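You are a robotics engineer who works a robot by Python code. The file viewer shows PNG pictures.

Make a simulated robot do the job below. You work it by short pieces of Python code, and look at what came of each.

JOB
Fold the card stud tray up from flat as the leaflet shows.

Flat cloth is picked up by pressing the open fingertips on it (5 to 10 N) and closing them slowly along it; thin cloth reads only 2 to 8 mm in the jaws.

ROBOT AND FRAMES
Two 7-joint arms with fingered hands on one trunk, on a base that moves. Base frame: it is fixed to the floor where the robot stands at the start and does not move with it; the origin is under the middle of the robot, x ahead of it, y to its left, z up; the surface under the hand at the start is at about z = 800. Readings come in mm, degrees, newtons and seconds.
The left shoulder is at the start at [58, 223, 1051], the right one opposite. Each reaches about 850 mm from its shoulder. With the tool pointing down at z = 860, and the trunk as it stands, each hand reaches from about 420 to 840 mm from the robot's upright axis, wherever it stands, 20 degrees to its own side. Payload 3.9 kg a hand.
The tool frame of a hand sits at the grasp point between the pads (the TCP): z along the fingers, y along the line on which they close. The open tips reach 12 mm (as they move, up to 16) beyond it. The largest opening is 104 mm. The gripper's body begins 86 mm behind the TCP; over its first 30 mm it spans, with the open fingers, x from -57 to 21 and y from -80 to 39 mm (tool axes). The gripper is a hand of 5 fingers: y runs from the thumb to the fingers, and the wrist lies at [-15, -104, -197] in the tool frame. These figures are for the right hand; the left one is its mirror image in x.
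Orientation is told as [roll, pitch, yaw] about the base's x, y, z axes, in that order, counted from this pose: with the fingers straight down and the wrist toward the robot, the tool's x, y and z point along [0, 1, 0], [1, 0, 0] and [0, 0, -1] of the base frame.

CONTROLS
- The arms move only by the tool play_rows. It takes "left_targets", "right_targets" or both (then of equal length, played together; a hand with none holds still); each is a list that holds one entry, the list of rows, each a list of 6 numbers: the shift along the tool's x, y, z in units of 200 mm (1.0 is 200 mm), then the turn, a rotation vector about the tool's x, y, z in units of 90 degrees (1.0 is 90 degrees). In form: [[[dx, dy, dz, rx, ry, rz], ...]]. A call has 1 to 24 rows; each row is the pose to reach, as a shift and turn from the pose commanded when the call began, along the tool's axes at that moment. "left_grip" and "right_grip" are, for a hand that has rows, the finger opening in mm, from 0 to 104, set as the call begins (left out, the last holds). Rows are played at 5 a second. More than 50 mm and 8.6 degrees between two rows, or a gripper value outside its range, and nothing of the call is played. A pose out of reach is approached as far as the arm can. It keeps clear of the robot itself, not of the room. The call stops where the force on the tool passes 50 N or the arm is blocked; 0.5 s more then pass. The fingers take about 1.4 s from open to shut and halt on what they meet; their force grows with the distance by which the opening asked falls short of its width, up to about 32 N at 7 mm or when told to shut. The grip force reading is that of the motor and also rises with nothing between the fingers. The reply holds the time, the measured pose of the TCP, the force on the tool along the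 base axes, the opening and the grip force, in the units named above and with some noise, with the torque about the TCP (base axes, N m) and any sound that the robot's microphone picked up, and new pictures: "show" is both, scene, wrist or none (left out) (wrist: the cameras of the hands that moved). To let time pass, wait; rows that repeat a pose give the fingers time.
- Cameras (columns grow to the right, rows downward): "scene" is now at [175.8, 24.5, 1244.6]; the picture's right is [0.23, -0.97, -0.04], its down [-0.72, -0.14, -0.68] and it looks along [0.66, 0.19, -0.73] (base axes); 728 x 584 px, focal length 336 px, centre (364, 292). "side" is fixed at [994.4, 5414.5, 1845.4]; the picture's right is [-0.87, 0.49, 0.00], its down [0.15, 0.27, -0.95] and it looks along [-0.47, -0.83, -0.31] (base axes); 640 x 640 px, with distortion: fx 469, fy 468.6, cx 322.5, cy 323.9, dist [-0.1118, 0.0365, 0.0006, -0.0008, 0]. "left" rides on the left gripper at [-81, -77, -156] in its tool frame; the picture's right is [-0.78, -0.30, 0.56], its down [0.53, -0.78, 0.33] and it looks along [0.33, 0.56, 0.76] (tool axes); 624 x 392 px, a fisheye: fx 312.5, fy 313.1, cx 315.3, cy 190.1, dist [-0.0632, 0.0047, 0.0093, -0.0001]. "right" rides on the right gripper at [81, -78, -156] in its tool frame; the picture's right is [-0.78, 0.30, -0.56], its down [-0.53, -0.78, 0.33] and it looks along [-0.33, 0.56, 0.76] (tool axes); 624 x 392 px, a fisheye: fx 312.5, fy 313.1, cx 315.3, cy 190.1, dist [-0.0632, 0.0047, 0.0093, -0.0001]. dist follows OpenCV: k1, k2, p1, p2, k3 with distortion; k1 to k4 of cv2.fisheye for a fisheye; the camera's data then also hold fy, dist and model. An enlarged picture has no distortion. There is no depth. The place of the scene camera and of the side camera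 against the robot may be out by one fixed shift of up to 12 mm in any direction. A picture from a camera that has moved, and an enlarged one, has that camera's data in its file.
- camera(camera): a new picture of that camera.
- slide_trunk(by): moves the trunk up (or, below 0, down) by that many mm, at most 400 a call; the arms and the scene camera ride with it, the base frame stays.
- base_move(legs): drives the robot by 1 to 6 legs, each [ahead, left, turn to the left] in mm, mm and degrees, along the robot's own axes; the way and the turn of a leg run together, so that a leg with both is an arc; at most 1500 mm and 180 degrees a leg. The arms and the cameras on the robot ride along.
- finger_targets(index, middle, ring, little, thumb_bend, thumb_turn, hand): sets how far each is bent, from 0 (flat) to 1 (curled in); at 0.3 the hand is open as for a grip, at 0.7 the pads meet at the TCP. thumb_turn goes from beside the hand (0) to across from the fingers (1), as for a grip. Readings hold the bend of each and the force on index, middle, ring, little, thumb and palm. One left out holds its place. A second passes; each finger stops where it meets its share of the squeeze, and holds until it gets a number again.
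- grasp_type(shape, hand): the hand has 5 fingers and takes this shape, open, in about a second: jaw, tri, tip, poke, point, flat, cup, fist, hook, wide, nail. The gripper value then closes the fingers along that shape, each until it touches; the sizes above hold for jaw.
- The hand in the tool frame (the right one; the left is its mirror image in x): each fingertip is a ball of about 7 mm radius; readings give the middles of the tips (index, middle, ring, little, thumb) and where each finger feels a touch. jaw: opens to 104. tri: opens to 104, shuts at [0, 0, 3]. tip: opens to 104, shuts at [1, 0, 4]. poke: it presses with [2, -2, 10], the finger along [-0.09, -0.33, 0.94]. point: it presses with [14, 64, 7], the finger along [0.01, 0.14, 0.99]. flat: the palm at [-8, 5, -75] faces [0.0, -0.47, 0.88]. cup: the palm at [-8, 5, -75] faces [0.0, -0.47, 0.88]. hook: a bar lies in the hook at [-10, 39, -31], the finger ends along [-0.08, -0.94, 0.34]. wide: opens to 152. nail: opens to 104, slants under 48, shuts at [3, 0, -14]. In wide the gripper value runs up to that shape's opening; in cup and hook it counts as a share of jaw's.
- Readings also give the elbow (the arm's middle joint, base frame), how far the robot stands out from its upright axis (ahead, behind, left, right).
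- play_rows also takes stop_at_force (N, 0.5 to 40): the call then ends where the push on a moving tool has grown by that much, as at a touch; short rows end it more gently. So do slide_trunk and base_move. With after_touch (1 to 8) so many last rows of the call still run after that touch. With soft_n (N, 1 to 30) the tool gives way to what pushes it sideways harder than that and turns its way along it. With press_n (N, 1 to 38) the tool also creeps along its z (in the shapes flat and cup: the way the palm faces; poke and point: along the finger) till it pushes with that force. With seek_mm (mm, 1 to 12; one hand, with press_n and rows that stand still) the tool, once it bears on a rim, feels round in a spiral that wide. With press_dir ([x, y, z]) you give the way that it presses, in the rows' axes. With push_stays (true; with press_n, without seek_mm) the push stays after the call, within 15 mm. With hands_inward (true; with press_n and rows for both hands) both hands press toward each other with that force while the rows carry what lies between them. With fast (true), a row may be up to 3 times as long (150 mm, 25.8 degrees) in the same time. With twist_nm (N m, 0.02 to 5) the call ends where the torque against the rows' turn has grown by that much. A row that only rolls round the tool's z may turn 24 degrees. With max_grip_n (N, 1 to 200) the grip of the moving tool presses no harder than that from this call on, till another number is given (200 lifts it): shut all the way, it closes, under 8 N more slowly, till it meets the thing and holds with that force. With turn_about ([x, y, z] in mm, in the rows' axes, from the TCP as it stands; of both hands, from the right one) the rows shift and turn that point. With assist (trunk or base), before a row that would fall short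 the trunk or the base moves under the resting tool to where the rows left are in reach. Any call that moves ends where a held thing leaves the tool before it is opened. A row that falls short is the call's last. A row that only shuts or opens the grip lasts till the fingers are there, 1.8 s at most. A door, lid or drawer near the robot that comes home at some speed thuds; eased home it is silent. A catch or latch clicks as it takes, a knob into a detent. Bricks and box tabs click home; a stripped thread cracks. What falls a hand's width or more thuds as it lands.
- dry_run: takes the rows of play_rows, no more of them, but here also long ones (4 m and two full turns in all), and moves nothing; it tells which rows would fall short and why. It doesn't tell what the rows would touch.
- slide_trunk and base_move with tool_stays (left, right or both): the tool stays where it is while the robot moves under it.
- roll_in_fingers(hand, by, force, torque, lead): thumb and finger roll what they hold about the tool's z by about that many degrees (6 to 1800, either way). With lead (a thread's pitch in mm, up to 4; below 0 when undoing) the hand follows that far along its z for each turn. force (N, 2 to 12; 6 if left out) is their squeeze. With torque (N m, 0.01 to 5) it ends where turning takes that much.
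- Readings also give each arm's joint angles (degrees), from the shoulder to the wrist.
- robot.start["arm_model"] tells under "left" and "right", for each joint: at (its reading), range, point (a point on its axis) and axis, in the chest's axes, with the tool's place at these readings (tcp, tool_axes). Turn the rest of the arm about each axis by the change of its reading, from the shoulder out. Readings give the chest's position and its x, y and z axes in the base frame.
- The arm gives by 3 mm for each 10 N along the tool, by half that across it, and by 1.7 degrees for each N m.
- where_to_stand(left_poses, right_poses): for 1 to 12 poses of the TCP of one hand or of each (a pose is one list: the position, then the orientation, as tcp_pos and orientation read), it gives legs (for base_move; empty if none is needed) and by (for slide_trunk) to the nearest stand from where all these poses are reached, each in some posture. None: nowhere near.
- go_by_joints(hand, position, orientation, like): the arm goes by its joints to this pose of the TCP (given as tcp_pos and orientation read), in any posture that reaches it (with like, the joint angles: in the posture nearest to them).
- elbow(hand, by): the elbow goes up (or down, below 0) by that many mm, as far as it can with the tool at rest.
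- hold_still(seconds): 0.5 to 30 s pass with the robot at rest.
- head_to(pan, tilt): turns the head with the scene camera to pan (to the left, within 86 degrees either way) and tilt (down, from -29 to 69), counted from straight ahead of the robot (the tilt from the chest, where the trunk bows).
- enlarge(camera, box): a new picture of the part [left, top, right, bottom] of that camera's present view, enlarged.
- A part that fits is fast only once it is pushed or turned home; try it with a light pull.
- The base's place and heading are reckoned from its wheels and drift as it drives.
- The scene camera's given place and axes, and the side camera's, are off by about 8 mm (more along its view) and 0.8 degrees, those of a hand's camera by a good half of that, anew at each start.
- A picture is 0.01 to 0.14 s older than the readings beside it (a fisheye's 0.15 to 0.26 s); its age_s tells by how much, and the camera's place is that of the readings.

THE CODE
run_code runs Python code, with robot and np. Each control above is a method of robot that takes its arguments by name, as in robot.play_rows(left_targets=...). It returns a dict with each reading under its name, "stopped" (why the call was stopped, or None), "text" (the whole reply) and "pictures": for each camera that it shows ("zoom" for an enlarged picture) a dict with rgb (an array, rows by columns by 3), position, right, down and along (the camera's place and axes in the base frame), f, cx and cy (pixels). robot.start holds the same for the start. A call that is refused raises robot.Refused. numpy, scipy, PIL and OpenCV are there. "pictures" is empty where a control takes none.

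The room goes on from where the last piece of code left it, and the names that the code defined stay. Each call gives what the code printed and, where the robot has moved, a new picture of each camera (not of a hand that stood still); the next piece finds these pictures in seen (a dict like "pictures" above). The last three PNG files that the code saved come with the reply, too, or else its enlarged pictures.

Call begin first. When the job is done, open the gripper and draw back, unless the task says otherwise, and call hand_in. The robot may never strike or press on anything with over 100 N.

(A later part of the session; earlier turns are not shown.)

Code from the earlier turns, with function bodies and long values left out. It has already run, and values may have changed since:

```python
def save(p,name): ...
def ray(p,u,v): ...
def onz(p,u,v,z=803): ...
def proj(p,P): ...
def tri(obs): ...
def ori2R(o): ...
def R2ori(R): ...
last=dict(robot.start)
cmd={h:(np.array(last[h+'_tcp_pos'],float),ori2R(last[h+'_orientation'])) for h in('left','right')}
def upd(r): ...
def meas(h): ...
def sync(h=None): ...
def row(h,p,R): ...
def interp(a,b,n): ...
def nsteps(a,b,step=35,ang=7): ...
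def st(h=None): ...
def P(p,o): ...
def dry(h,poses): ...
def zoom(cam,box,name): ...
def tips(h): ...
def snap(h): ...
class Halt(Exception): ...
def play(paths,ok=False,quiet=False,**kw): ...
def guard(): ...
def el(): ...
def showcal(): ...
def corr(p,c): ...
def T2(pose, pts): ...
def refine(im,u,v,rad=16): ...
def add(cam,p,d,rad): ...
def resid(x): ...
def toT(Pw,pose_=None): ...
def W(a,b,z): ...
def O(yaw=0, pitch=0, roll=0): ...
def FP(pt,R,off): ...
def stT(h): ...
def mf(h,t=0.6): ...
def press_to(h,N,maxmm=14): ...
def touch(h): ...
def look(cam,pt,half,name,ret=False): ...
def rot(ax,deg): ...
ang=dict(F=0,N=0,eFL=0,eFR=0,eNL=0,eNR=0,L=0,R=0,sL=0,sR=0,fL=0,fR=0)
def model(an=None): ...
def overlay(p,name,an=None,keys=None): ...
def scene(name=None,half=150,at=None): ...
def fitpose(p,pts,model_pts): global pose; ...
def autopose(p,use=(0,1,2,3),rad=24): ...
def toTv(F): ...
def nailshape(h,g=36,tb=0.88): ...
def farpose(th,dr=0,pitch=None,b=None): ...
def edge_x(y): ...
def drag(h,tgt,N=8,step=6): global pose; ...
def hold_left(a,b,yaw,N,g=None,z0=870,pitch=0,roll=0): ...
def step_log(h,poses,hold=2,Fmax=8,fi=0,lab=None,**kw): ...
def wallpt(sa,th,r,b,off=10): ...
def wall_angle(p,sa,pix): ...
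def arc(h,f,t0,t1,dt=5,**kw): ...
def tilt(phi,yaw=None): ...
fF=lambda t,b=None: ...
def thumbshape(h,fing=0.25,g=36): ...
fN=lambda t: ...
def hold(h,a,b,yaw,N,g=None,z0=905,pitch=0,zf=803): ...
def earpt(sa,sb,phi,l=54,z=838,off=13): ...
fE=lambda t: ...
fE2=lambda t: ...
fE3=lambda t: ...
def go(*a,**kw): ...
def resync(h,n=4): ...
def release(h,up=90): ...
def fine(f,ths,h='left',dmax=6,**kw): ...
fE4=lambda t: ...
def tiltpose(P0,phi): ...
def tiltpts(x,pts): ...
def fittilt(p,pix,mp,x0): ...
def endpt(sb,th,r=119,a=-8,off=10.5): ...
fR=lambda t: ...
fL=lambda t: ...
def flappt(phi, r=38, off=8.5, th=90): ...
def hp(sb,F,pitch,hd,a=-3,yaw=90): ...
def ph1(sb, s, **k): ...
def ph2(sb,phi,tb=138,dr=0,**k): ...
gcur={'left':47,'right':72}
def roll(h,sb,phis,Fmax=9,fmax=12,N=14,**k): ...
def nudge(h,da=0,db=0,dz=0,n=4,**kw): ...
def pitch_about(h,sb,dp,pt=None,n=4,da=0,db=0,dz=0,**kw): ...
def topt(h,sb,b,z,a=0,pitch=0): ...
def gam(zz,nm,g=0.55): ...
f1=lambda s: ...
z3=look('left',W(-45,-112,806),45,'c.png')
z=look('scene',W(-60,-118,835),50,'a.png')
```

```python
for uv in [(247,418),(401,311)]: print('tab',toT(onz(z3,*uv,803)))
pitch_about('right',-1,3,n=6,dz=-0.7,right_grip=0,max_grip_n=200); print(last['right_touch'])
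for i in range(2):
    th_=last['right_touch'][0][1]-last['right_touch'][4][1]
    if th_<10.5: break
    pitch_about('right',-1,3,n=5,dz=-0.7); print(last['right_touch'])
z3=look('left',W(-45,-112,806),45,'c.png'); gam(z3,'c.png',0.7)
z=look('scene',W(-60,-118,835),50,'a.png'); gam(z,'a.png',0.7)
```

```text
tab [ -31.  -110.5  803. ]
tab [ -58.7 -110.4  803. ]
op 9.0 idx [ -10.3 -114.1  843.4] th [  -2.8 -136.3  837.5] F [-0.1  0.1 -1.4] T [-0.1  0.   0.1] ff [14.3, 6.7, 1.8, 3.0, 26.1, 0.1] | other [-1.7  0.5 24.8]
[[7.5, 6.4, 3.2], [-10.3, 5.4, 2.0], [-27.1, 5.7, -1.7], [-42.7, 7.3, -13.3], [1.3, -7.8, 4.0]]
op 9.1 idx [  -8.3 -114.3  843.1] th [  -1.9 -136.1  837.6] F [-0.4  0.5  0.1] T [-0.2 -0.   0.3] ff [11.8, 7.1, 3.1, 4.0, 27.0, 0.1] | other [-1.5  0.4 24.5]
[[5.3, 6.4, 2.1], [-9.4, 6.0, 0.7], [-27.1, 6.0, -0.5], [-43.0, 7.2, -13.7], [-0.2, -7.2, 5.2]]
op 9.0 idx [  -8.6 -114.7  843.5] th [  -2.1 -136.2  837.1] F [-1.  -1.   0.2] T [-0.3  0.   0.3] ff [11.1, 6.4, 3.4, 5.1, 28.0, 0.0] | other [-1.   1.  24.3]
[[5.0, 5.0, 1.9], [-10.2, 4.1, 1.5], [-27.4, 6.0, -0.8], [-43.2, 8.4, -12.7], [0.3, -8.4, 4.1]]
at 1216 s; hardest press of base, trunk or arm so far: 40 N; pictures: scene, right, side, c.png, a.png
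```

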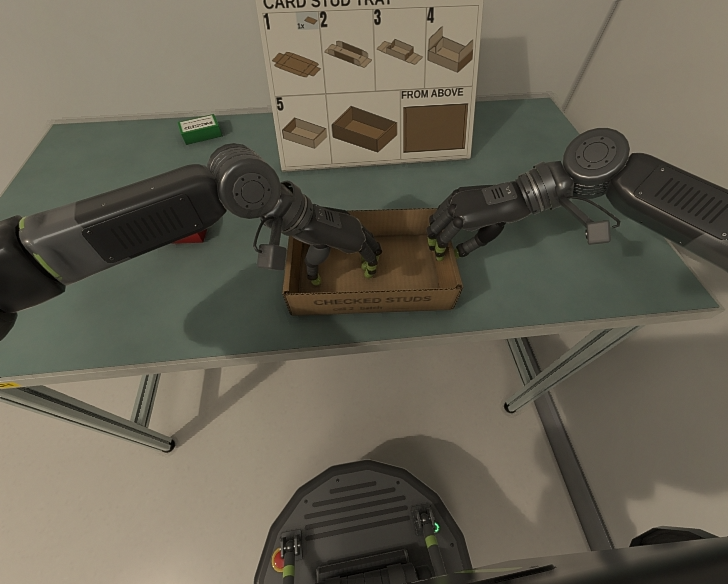

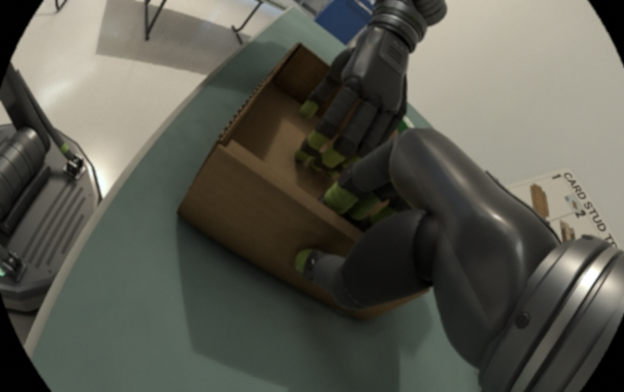

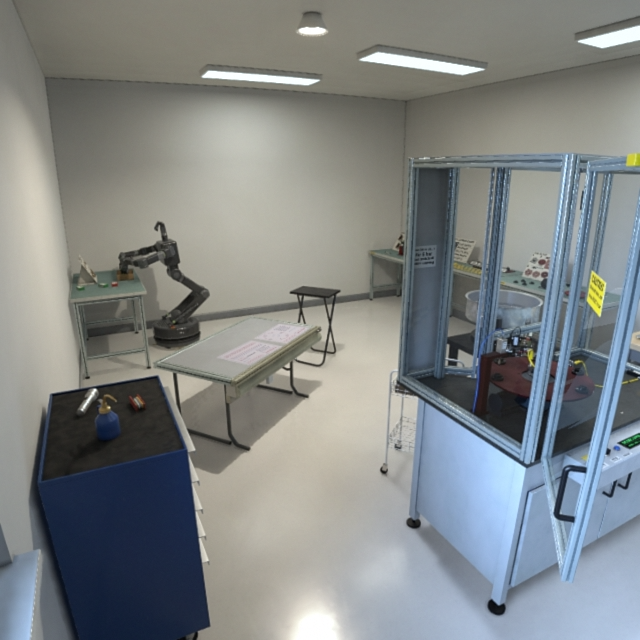

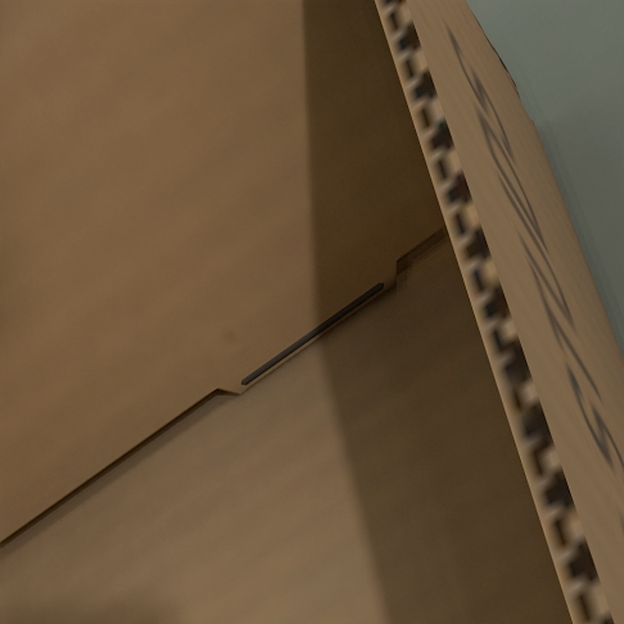

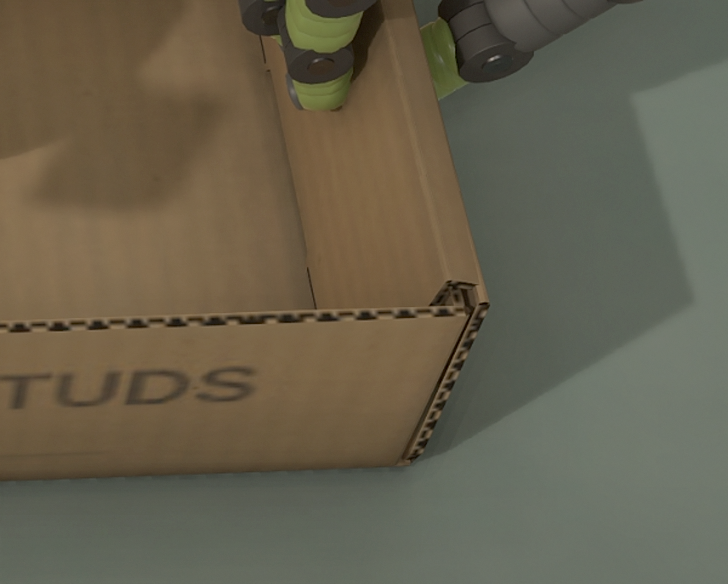

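```python
for uv in [(241,393),(395,287)]: print('tab',toT(onz(z3,*uv,803)))
nudge('right',n=6,right_grip=19,max_grip_n=200); gcur['right']=19
z3=look('left',W(-45,-112,806),45,'c.png'); gam(z3,'c.png',0.7)
z=look('scene',W(-60,-118,835),50,'a.png'); gam(z,'a.png',0.7)
print(toT(cmd['right'][0]),toT(meas('right')[0]),last['right_orientation'],last['right_touch'] if 'right_touch' in last['text'] else None)
```

```text
tab [ -30.6 -116.1  803. ]
tab [ -58.6 -115.6  803. ]
op 17.9 idx [  -7.9 -107.9  845.7] th [  -2.2 -140.1  834.2] F [-0.2 -0.3 -0.9] ff [0.0, 0.1, 0.1, 0.0, 0.0, 0.0] | other [-1.1  0.5 24.3]
[  -3.  -126.8  841.3] [  -2.3 -125.2  843.7] [0.0, -20.4, 83.6] None
at 1219 s; hardest press of base, trunk or arm so far: 40 N; pictures: scene, right, side, c.png, a.png
```

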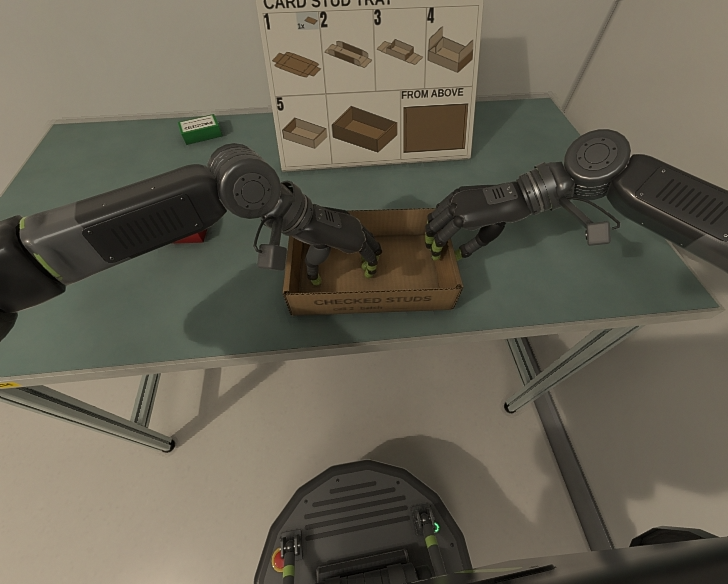

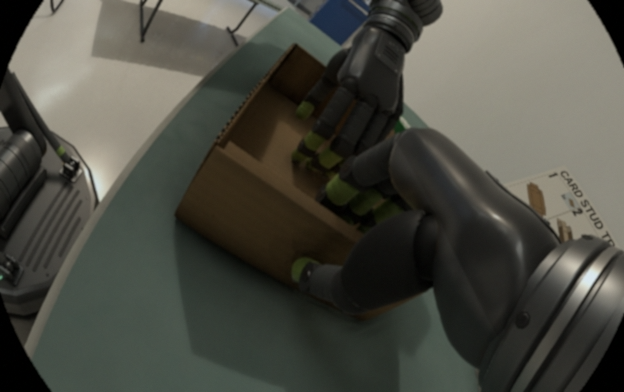

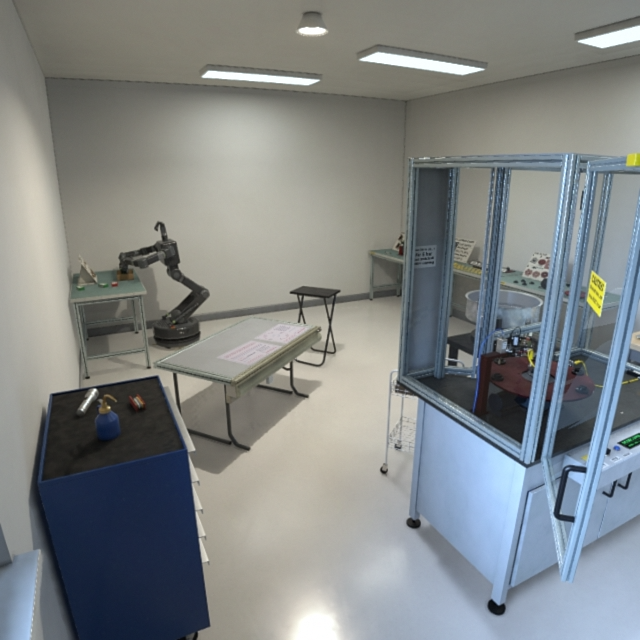

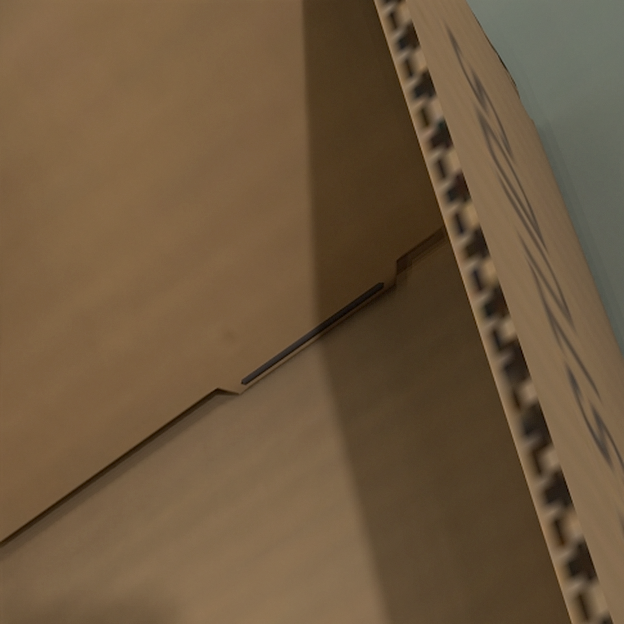

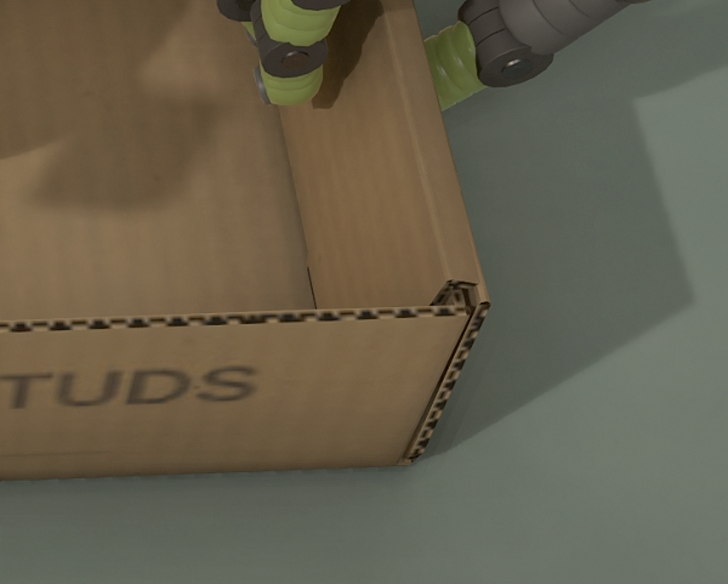

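```python
go(right=(W(-3,-125,842),O(90,0)),step=4,ang=4,stop_at_force=4); print(toT(tips('right')))
go(right=(W(-3,-125,826),O(90,0)),step=3,stop_at_force=4); print(toT(tips('right')))
nudge('right',n=7,right_grip=3,max_grip_n=16); print(last['right_touch'])
if last['right_touch'][0] is None or last['right_touch'][0][1]-last['right_touch'][4][1]>10.8:
    nudge('right',n=7,right_grip=0,max_grip_n=24); print(last['right_touch'])
gcur['right']=0
z3=look('left',W(-45,-112,806),45,'c.png'); gam(z3,'c.png',0.7)
z=look('scene',W(-60,-118,835),50,'a.png'); gam(z,'a.png',0.7)
```

```text
[[  -8.1 -106.5  839.1]
 [   8.3 -107.8  839. ]
 [  25.5 -107.   843.7]
 [  39.5 -104.9  855. ]
 [  -2.4 -140.7  839.5]]
[[  -8.8 -106.1  824. ]
 [   7.6 -107.4  823.8]
 [  24.8 -106.6  828.5]
 [  38.8 -104.5  839.8]
 [  -3.2 -140.3  824.2]]
op 7.1 idx [  -7.9 -116.3  823.4] th [  -3.3 -137.9  823.8] F [-0.1 -1.1 -0.1] ff [5.4, 3.9, 2.2, 1.9, 16.2, 0.1] | other [-1.1  0.5 24.4]
[[5.4, 3.8, 2.3], [-11.1, 3.0, 3.9], [-26.8, 4.0, 0.0], [-43.5, 3.0, -11.9], [0.4, -7.1, 2.7]]
op 5.4 idx [ -10.5 -117.1  824.8] th [  -3.  -136.5  825.7] F [ 0.9 -3.8  0.1] ff [8.7, 4.4, 2.2, 2.8, 22.1, 0.1] | other [-1.4  1.  24.4]
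[[7.0, 2.3, 3.1], [-10.4, 2.7, 3.7], [-26.4, 3.0, -1.2], [-41.8, 3.0, -11.5], [0.6, -6.1, 2.4]]
at 1226 s; hardest press of base, trunk or arm so far: 40 N; pictures: scene, right, side, c.png, a.png
```

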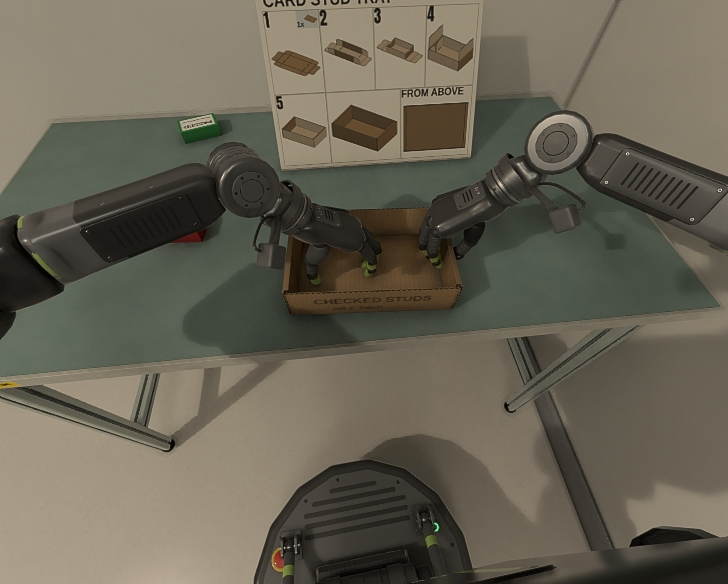

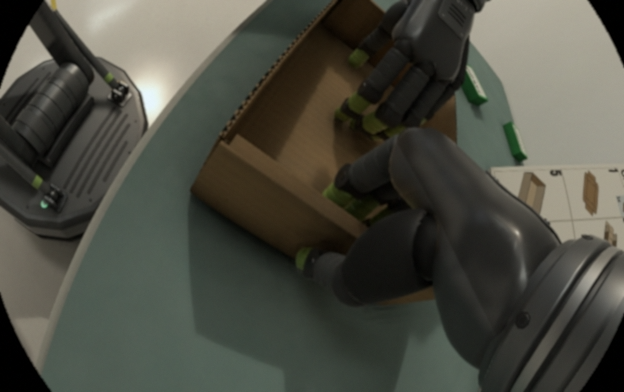

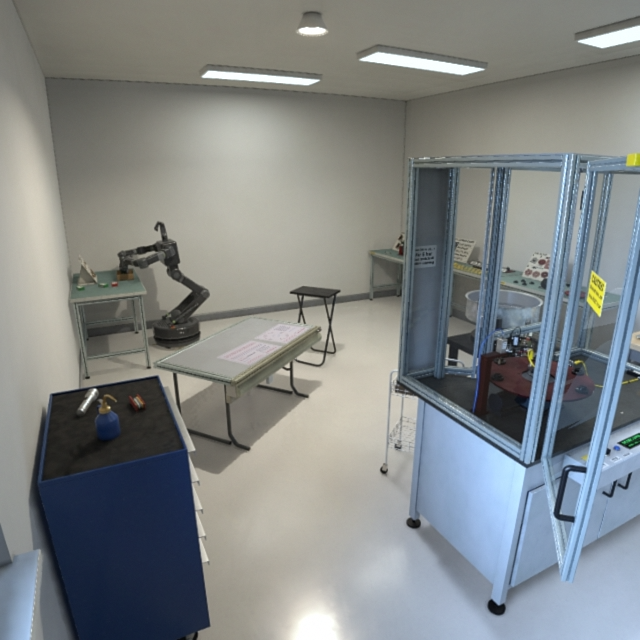

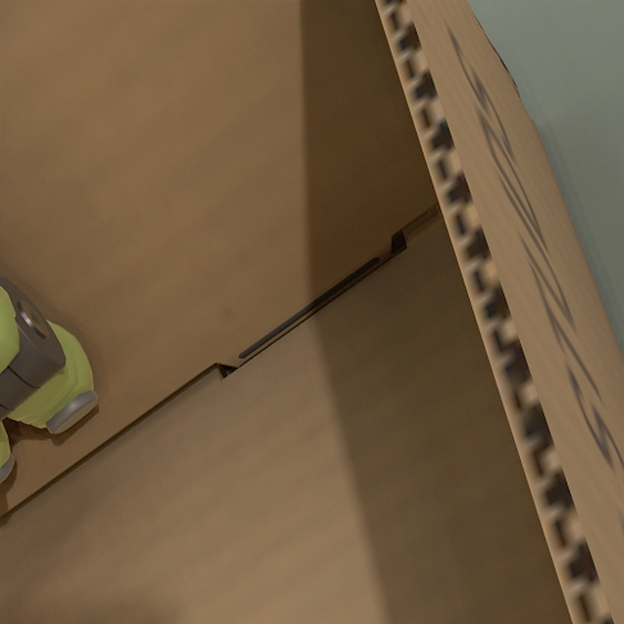

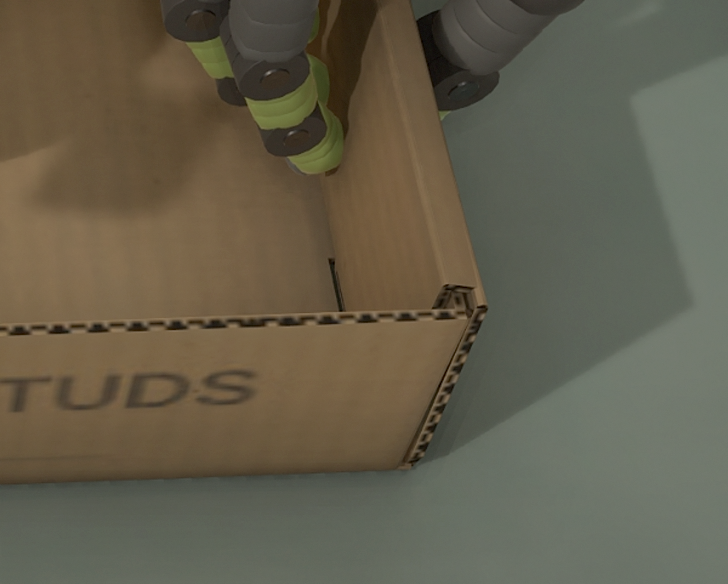

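```python
nudge('right',db=-1)
for i in range(6):
    pitch_about('right',-1,-2.5,dz=-0.6)
    if 'click' in last['text'] or toTv(last['right_mean force'])[2]>9: break
print(last['right_touch'])
z3=look('left',W(-45,-112,806),45,'c.png'); gam(z3,'c.png',0.7)
z=look('scene',W(-60,-118,835),50,'a.png'); gam(z,'a.png',0.7)
```

```text
op 5.1 idx [ -10.5 -117.4  824.9] th [  -2.9 -136.7  825.8] F [ 0.8 -2.4 -0.1] ff [9.1, 4.8, 2.3, 3.0, 21.7, 0.0] | other [-1.3  0.3 24.7]
op 4.8 idx [ -10.3 -117.6  824.3] th [  -4.4 -135.3  824.9] F [ 0.2 -2.   0.5] T [0.  0.  0.1] ff [10.1, 5.1, 2.8, 2.7, 22.5, 0.0] | other [-0.7  0.5 24.8]
op 4.7 idx [ -10.2 -117.2  823.9] th [  -4.6 -135.8  825.9] F [ 0.7 -3.1  1.9] T [0.  0.1 0.1] ff [9.7, 5.1, 2.3, 1.9, 22.5, 0.0] | other [-1.1  1.2 24.5]
op 4.7 idx [ -10.1 -117.1  823.3] th [  -4.6 -135.6  826.1] F [ 0.2 -3.5  2.8] T [0.1 0.  0.1] ff [9.9, 5.5, 2.4, 1.2, 22.5, 0.0] | other [-0.8  0.9 24.2]
op 4.7 idx [ -10.1 -116.8  821.4] th [  -4.5 -135.2  824.9] F [ 0.6 -3.3  6.3] T [0.1 0.  0.1] ff [10.9, 6.0, 2.3, 0.5, 23.5, 0.1] | other [-0.9  0.4 23.7]
op 4.6 idx [ -10.1 -116.7  820.7] th [  -4.5 -134.9  825.2] F [-0.4 -3.8  8.1] T [0.1 0.  0.1] ff [11.9, 6.3, 2.2, 0.0, 24.3, 0.1] | other [-0.5  0.9 23.6]
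op 4.6 idx [ -10.1 -116.9  820.3] th [  -4.5 -134.9  825.3] F [ 0.3 -2.8  8.6] T [0.2 0.  0. ] ff [13.2, 6.9, 1.8, 0.0, 25.4, 0.1] | other [-0.7  0.7 24. ]
[[6.8, 4.0, 3.5], [-10.1, 3.8, 4.2], [-26.9, 1.5, 0.1], None, [0.0, -6.9, 1.9]]
at 1232 s; hardest press of base, trunk or arm so far: 40 N; pictures: scene, right, side, c.png, a.png
```

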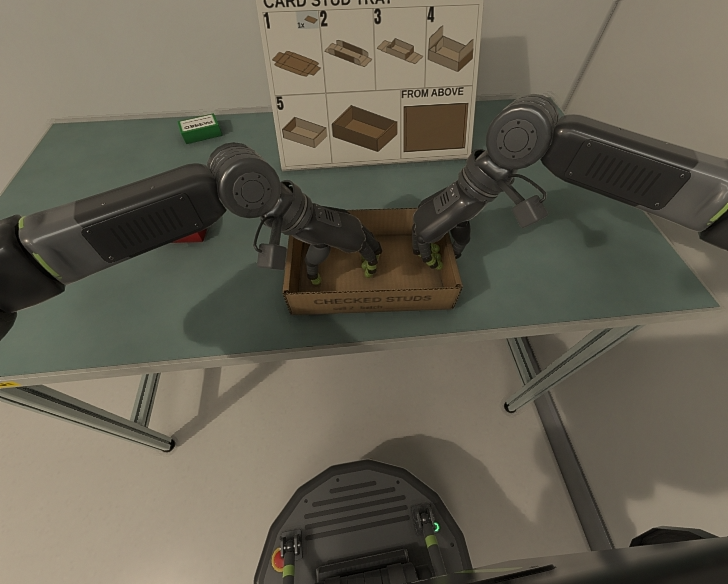

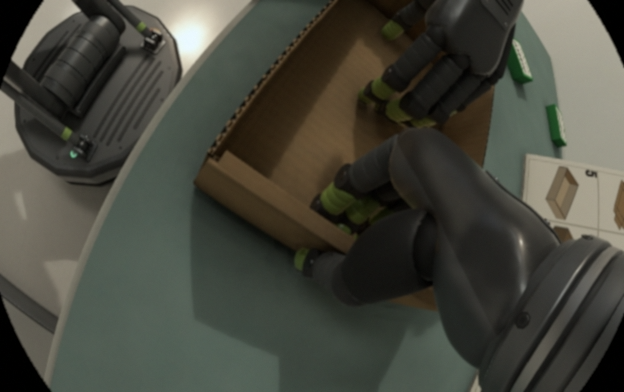

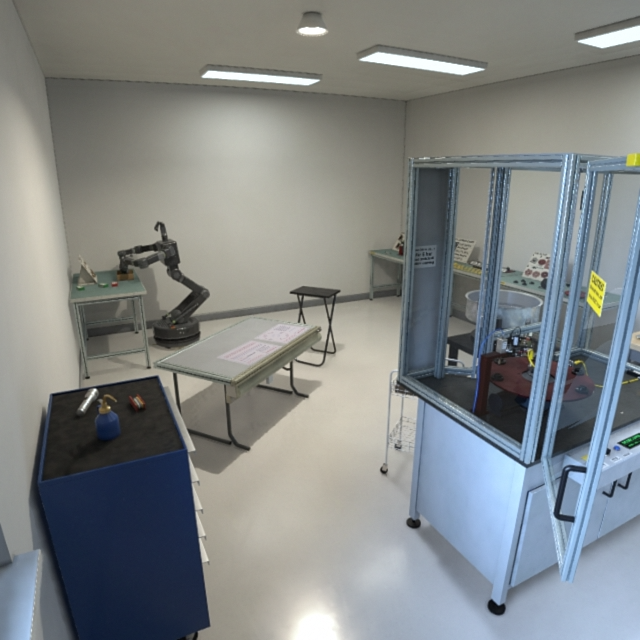

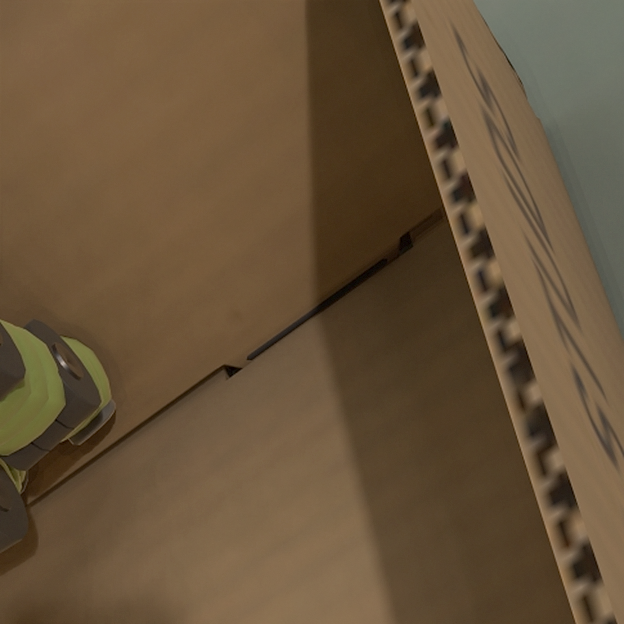

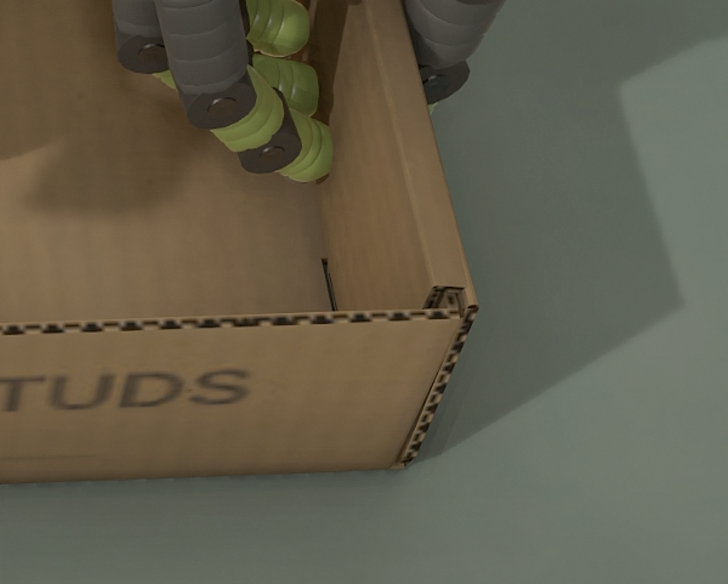

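```python
nudge('right',n=6,db=-1,right_grip=0,max_grip_n=12)
nudge('right',n=6,dz=1,right_grip=0,max_grip_n=5)
z3=look('left',W(-45,-112,806),45,'b.png'); gam(z3,'b.png',0.7)
nudge('right',n=6,dz=1.5,right_grip=30,max_grip_n=200); gcur['right']=30
z3=look('left',W(-45,-112,806),45,'c.png'); gam(z3,'c.png',0.7)
z=look('scene',W(-60,-118,835),50,'a.png'); gam(z,'a.png',0.7)
```

```text
['heard: click, click']
op 5.7 idx [  -9.8 -115.8  819.6] th [  -4.7 -135.3  825.9] F [ 0.1 -0.8  8.5] ff [6.0, 4.2, 1.6, 0.0, 12.5, 0.0] | other [-0.3 -0.2 23.5]
['heard: click, click']
op 6.2 idx [  -9.1 -114.2  819.3] th [  -3.4 -135.1  824.7] F [ 0.2 -0.7  5.9] ff [2.1, 2.0, 1.1, 0.1, 5.7, 0.0] | other [-0.8  0.4 24.1]
['heard: click, click']
op 27.0 idx [  -9.8 -104.8  814.1] th [  -3.7 -147.7  826.9] F [0.3 0.1 0.8] ff [0.1, 0.0, 0.0, 0.0, 0.0, 0.0] | other [-1.2  0.6 24.1]
at 1236 s; hardest press of base, trunk or arm so far: 40 N; pictures: scene, right, side, b.png, c.png, a.png
```

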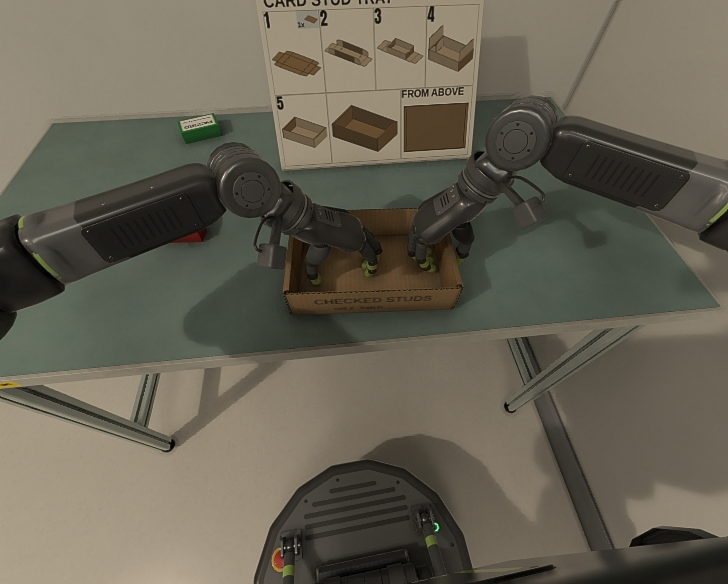

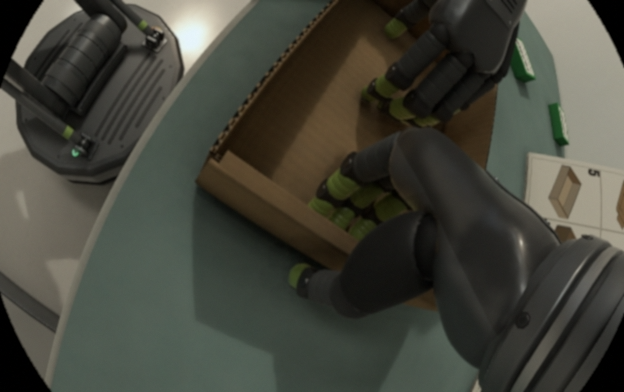

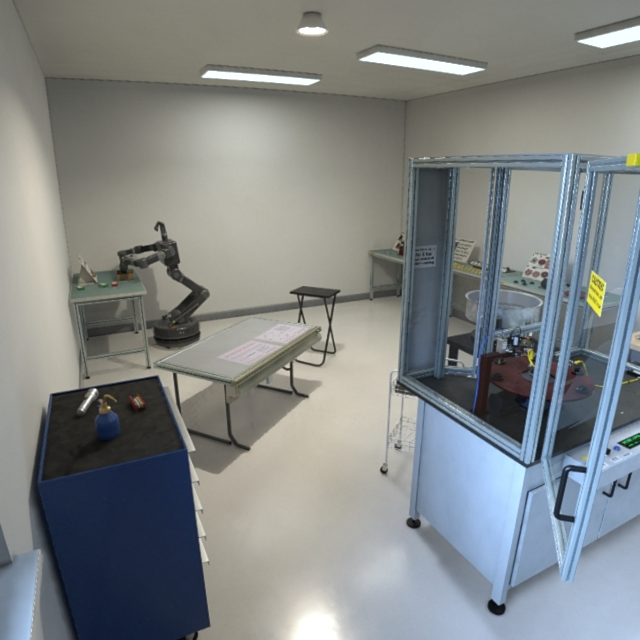

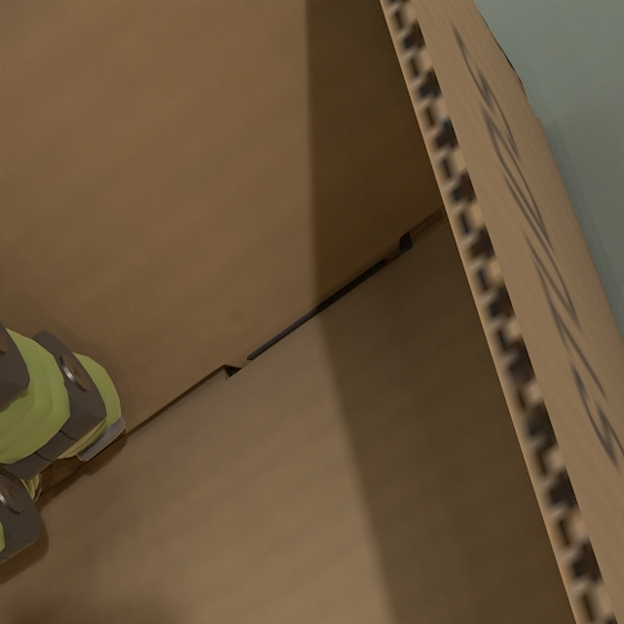

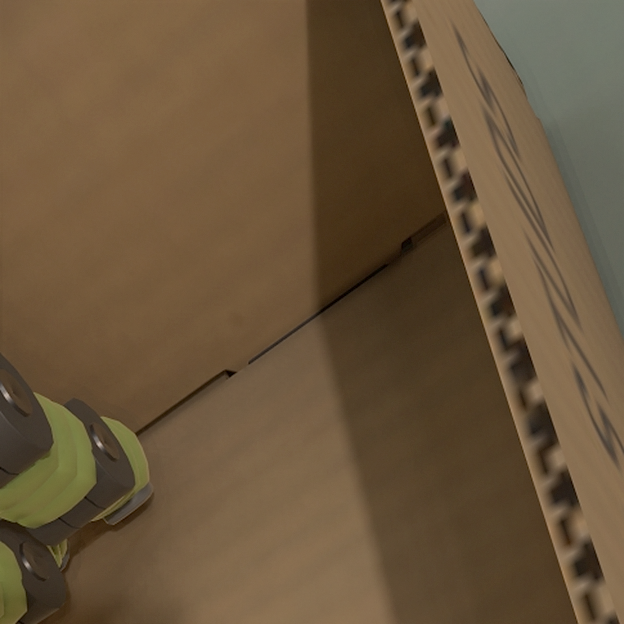

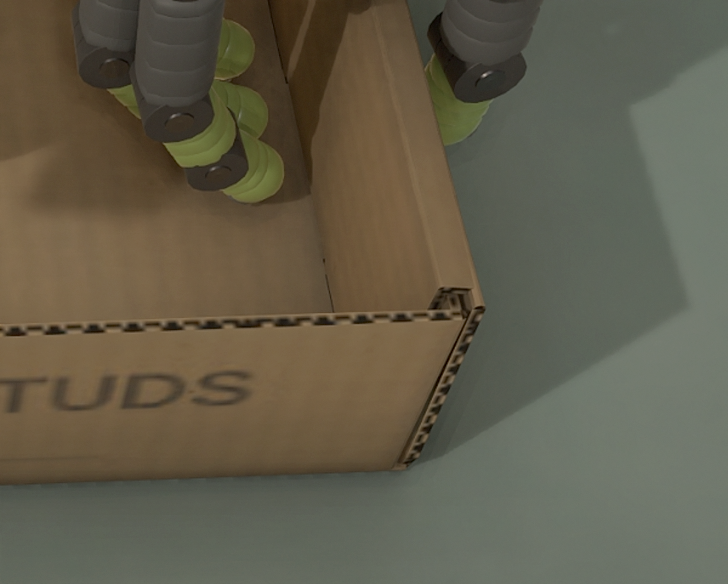

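```python
nudge('right',n=5,dz=4,right_grip=40); gcur['right']=40
go(right=(W(-3,-125,835),O(90,0)),step=4,ang=4,stop_at_force=4)
go(right=(W(-3,-125,900),O(90,0)),step=6,stop_at_force=4)
go(right=topt('right',-1,124,895),step=12); print(toT(tips('right')))
go(right=topt('right',-1,124,872),step=2,stop_at_force=2.5); print(toT(tips('right')),last['right_touch'])
for i in range(7):
    F=nudge('right',dz=-1.0)
    if F[2]>12: break
print(last['right_touch'])
z3=look('left',W(-45,-112,806),45,'b.png'); gam(z3,'b.png',0.7)
p0,R_=cmd['right']
go(right=(p0+[0,0,18],R_),step=3)
z3=look('left',W(-45,-112,806),45,'c.png'); gam(z3,'c.png',0.7)
z=look('scene',W(0,-118,835),65,'a.png'); gam(z,'a.png',0.7)
```

```text
op 36.3 idx [  -8.5 -101.6  816.9] th [  -2.2 -153.7  831.1] F [-0.3  0.1  0.1] ff [0.0, 0.0, 0.1, 0.0, 0.0, 0.0] | other [-1.7  0.6 23.9]
[[  -9.1 -123.3  897. ]
 [   8.1 -121.3  895.5]
 [  23.9 -122.5  899.4]
 [  40.1 -121.2  912.2]
 [  -2.7 -177.2  897.5]]
[[ -10.3 -124.7  874.4]
 [   6.9 -122.8  872.9]
 [  22.7 -123.9  876.8]
 [  38.9 -122.6  889.6]
 [  -3.9 -178.7  874.9]] [None, [-12.9, 26.8, 11.3], None, None, None]
op 38.7 idx [ -10.  -122.5  874.3] th [  -3.5 -177.4  875. ] F [-0.3  1.2  1. ] ff [0.3, 2.1, 0.0, 0.0, 0.0, 0.1] | other [-0.8  0.3 24.3]
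op 39.0 idx [  -9.5 -122.5  874.4] th [  -3.2 -177.5  874.9] F [1.  3.  2.4] ff [0.2, 3.8, 0.1, 0.0, 0.0, 0.0] | other [-1.   0.4 24.1]
op 39.0 idx [  -8.7 -121.6  872.9] th [  -2.4 -176.6  873.4] F [0.5 2.3 3.9] ff [0.5, 4.2, 0.0, 0.0, 0.0, 0.0] | other [-0.5 -0.4 24.1]
op 39.0 idx [  -8.2 -122.   873.2] th [  -2.  -177.   873.5] F [1.3 2.2 5.5] ff [0.4, 5.9, 0.1, 0.1, 0.0, 0.1] | other [-0.6 -0.2 24. ]
op 38.4 idx [  -8.4 -121.5  873.1] th [  -2.2 -176.5  873.3] F [0.5 2.  6.8] ff [0.6, 7.5, 0.0, 0.0, 0.1, 0.0] | other [-0.1 -0.5 23.5]
op 39.3 idx [  -8.5 -121.2  872.8] th [  -2.2 -176.1  872.9] F [-0.7  1.5  9. ] ff [0.1, 8.9, 0.0, 0.1, 0.0, 0.0] | other [-0.4 -0.2 23.4]
op 38.7 idx [  -8.5 -121.1  873. ] th [  -2.2 -176.   873.1] F [0.1 0.7 9.9] ff [0.0, 9.8, 0.1, 0.0, 0.1, 0.0] | other [ 0.4  0.  23.7]
[None, [-9.4, 24.4, 10.9], None, None, None]
at 1255 s; hardest press of base, trunk or arm so far: 40 N; pictures: scene, right, side, b.png, c.png, a.png
```

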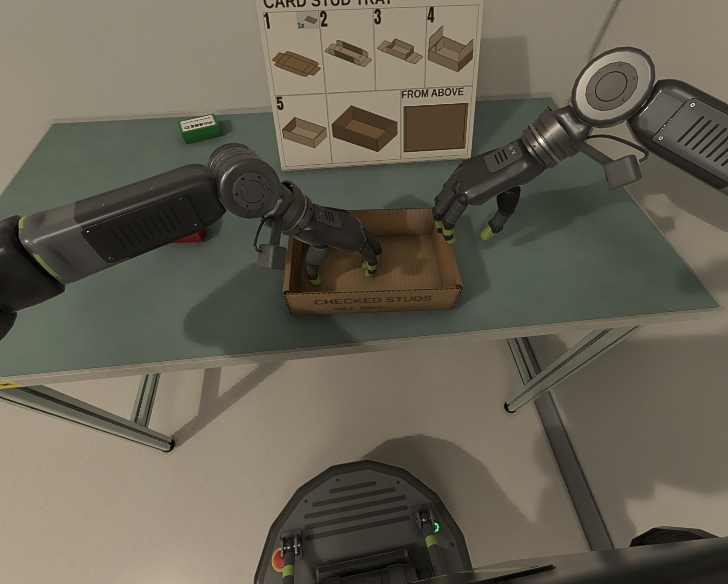

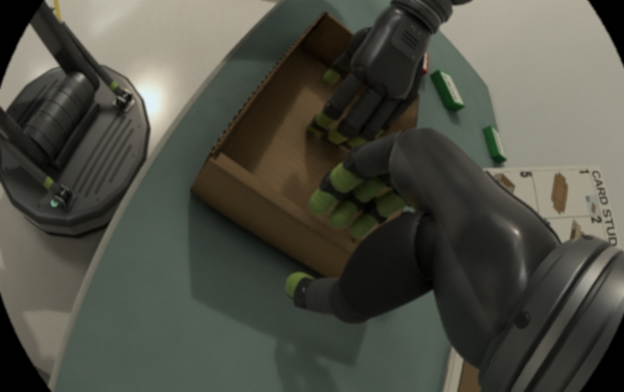

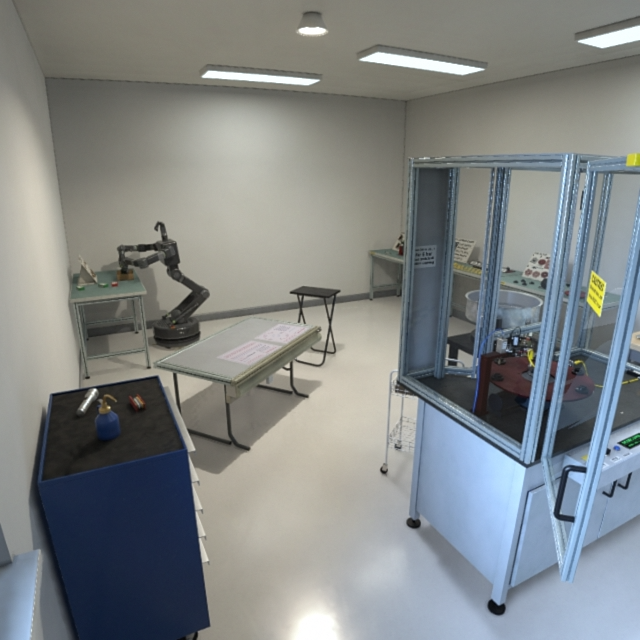

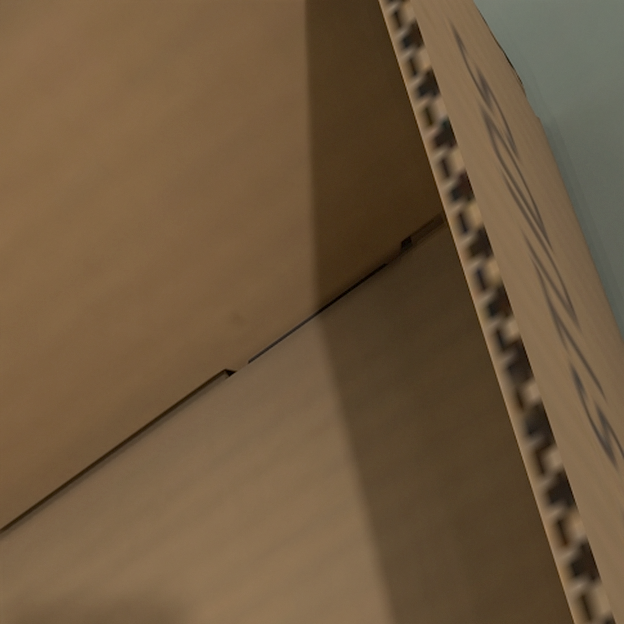

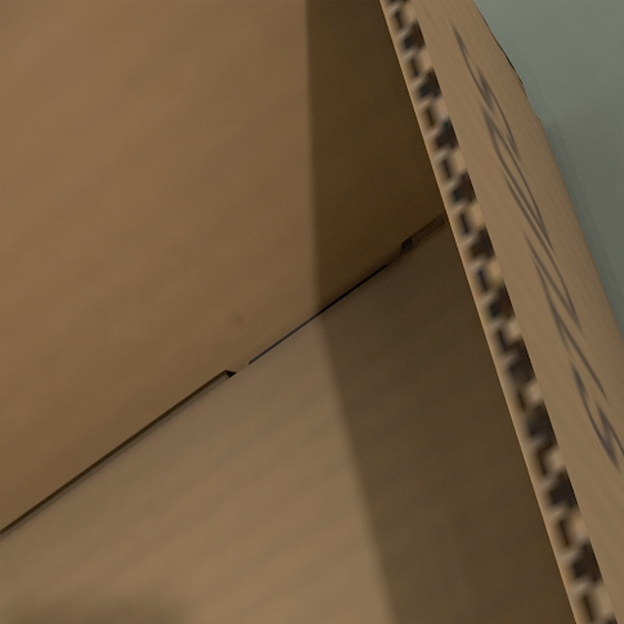

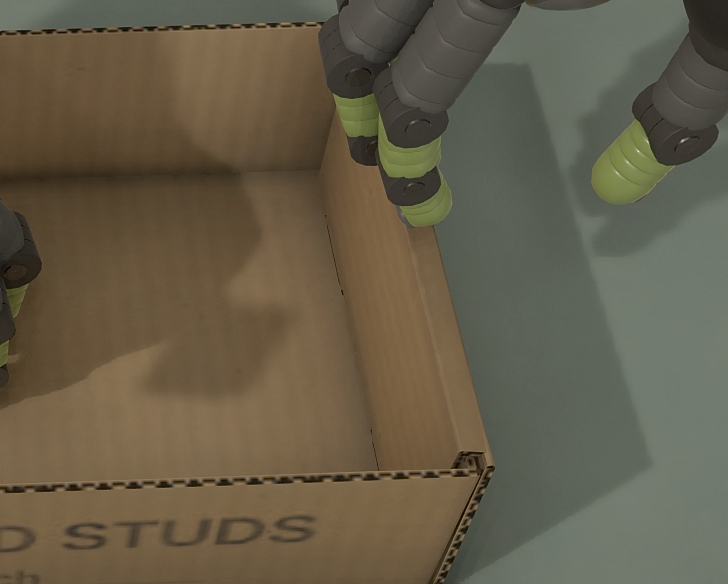

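```python
go(right=(W(-10,-200,985),O(80,0)),step=20,chunk=2); el()
release('left',up=135)
go(left=(W(-10,200,985),O(-80,0)),step=20,chunk=3); el()
p=scene('a.png',135); gam(p,'a.png',0.75)
ang.update(L=90,sL=85,fL=95,R=90,sR=85,fR=95,eFR=90,eNR=90,F=90,N=90); overlay(p,'b.png',keys=['floor','F','N','L','R'])
save(robot.start['pictures']['scene'],'c.png')
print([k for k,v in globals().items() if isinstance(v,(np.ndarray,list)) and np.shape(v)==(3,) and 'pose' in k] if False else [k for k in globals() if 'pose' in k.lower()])
```

```text
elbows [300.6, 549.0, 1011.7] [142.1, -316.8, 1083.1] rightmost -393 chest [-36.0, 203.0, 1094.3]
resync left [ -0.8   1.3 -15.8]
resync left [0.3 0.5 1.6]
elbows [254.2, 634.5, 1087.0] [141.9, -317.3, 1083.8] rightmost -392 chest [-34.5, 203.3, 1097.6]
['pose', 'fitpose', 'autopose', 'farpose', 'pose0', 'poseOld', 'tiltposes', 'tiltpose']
at 1265 s; hardest press of base, trunk or arm so far: 40 N; pictures: scene, right, left, side, a.png, b.png, c.png
```

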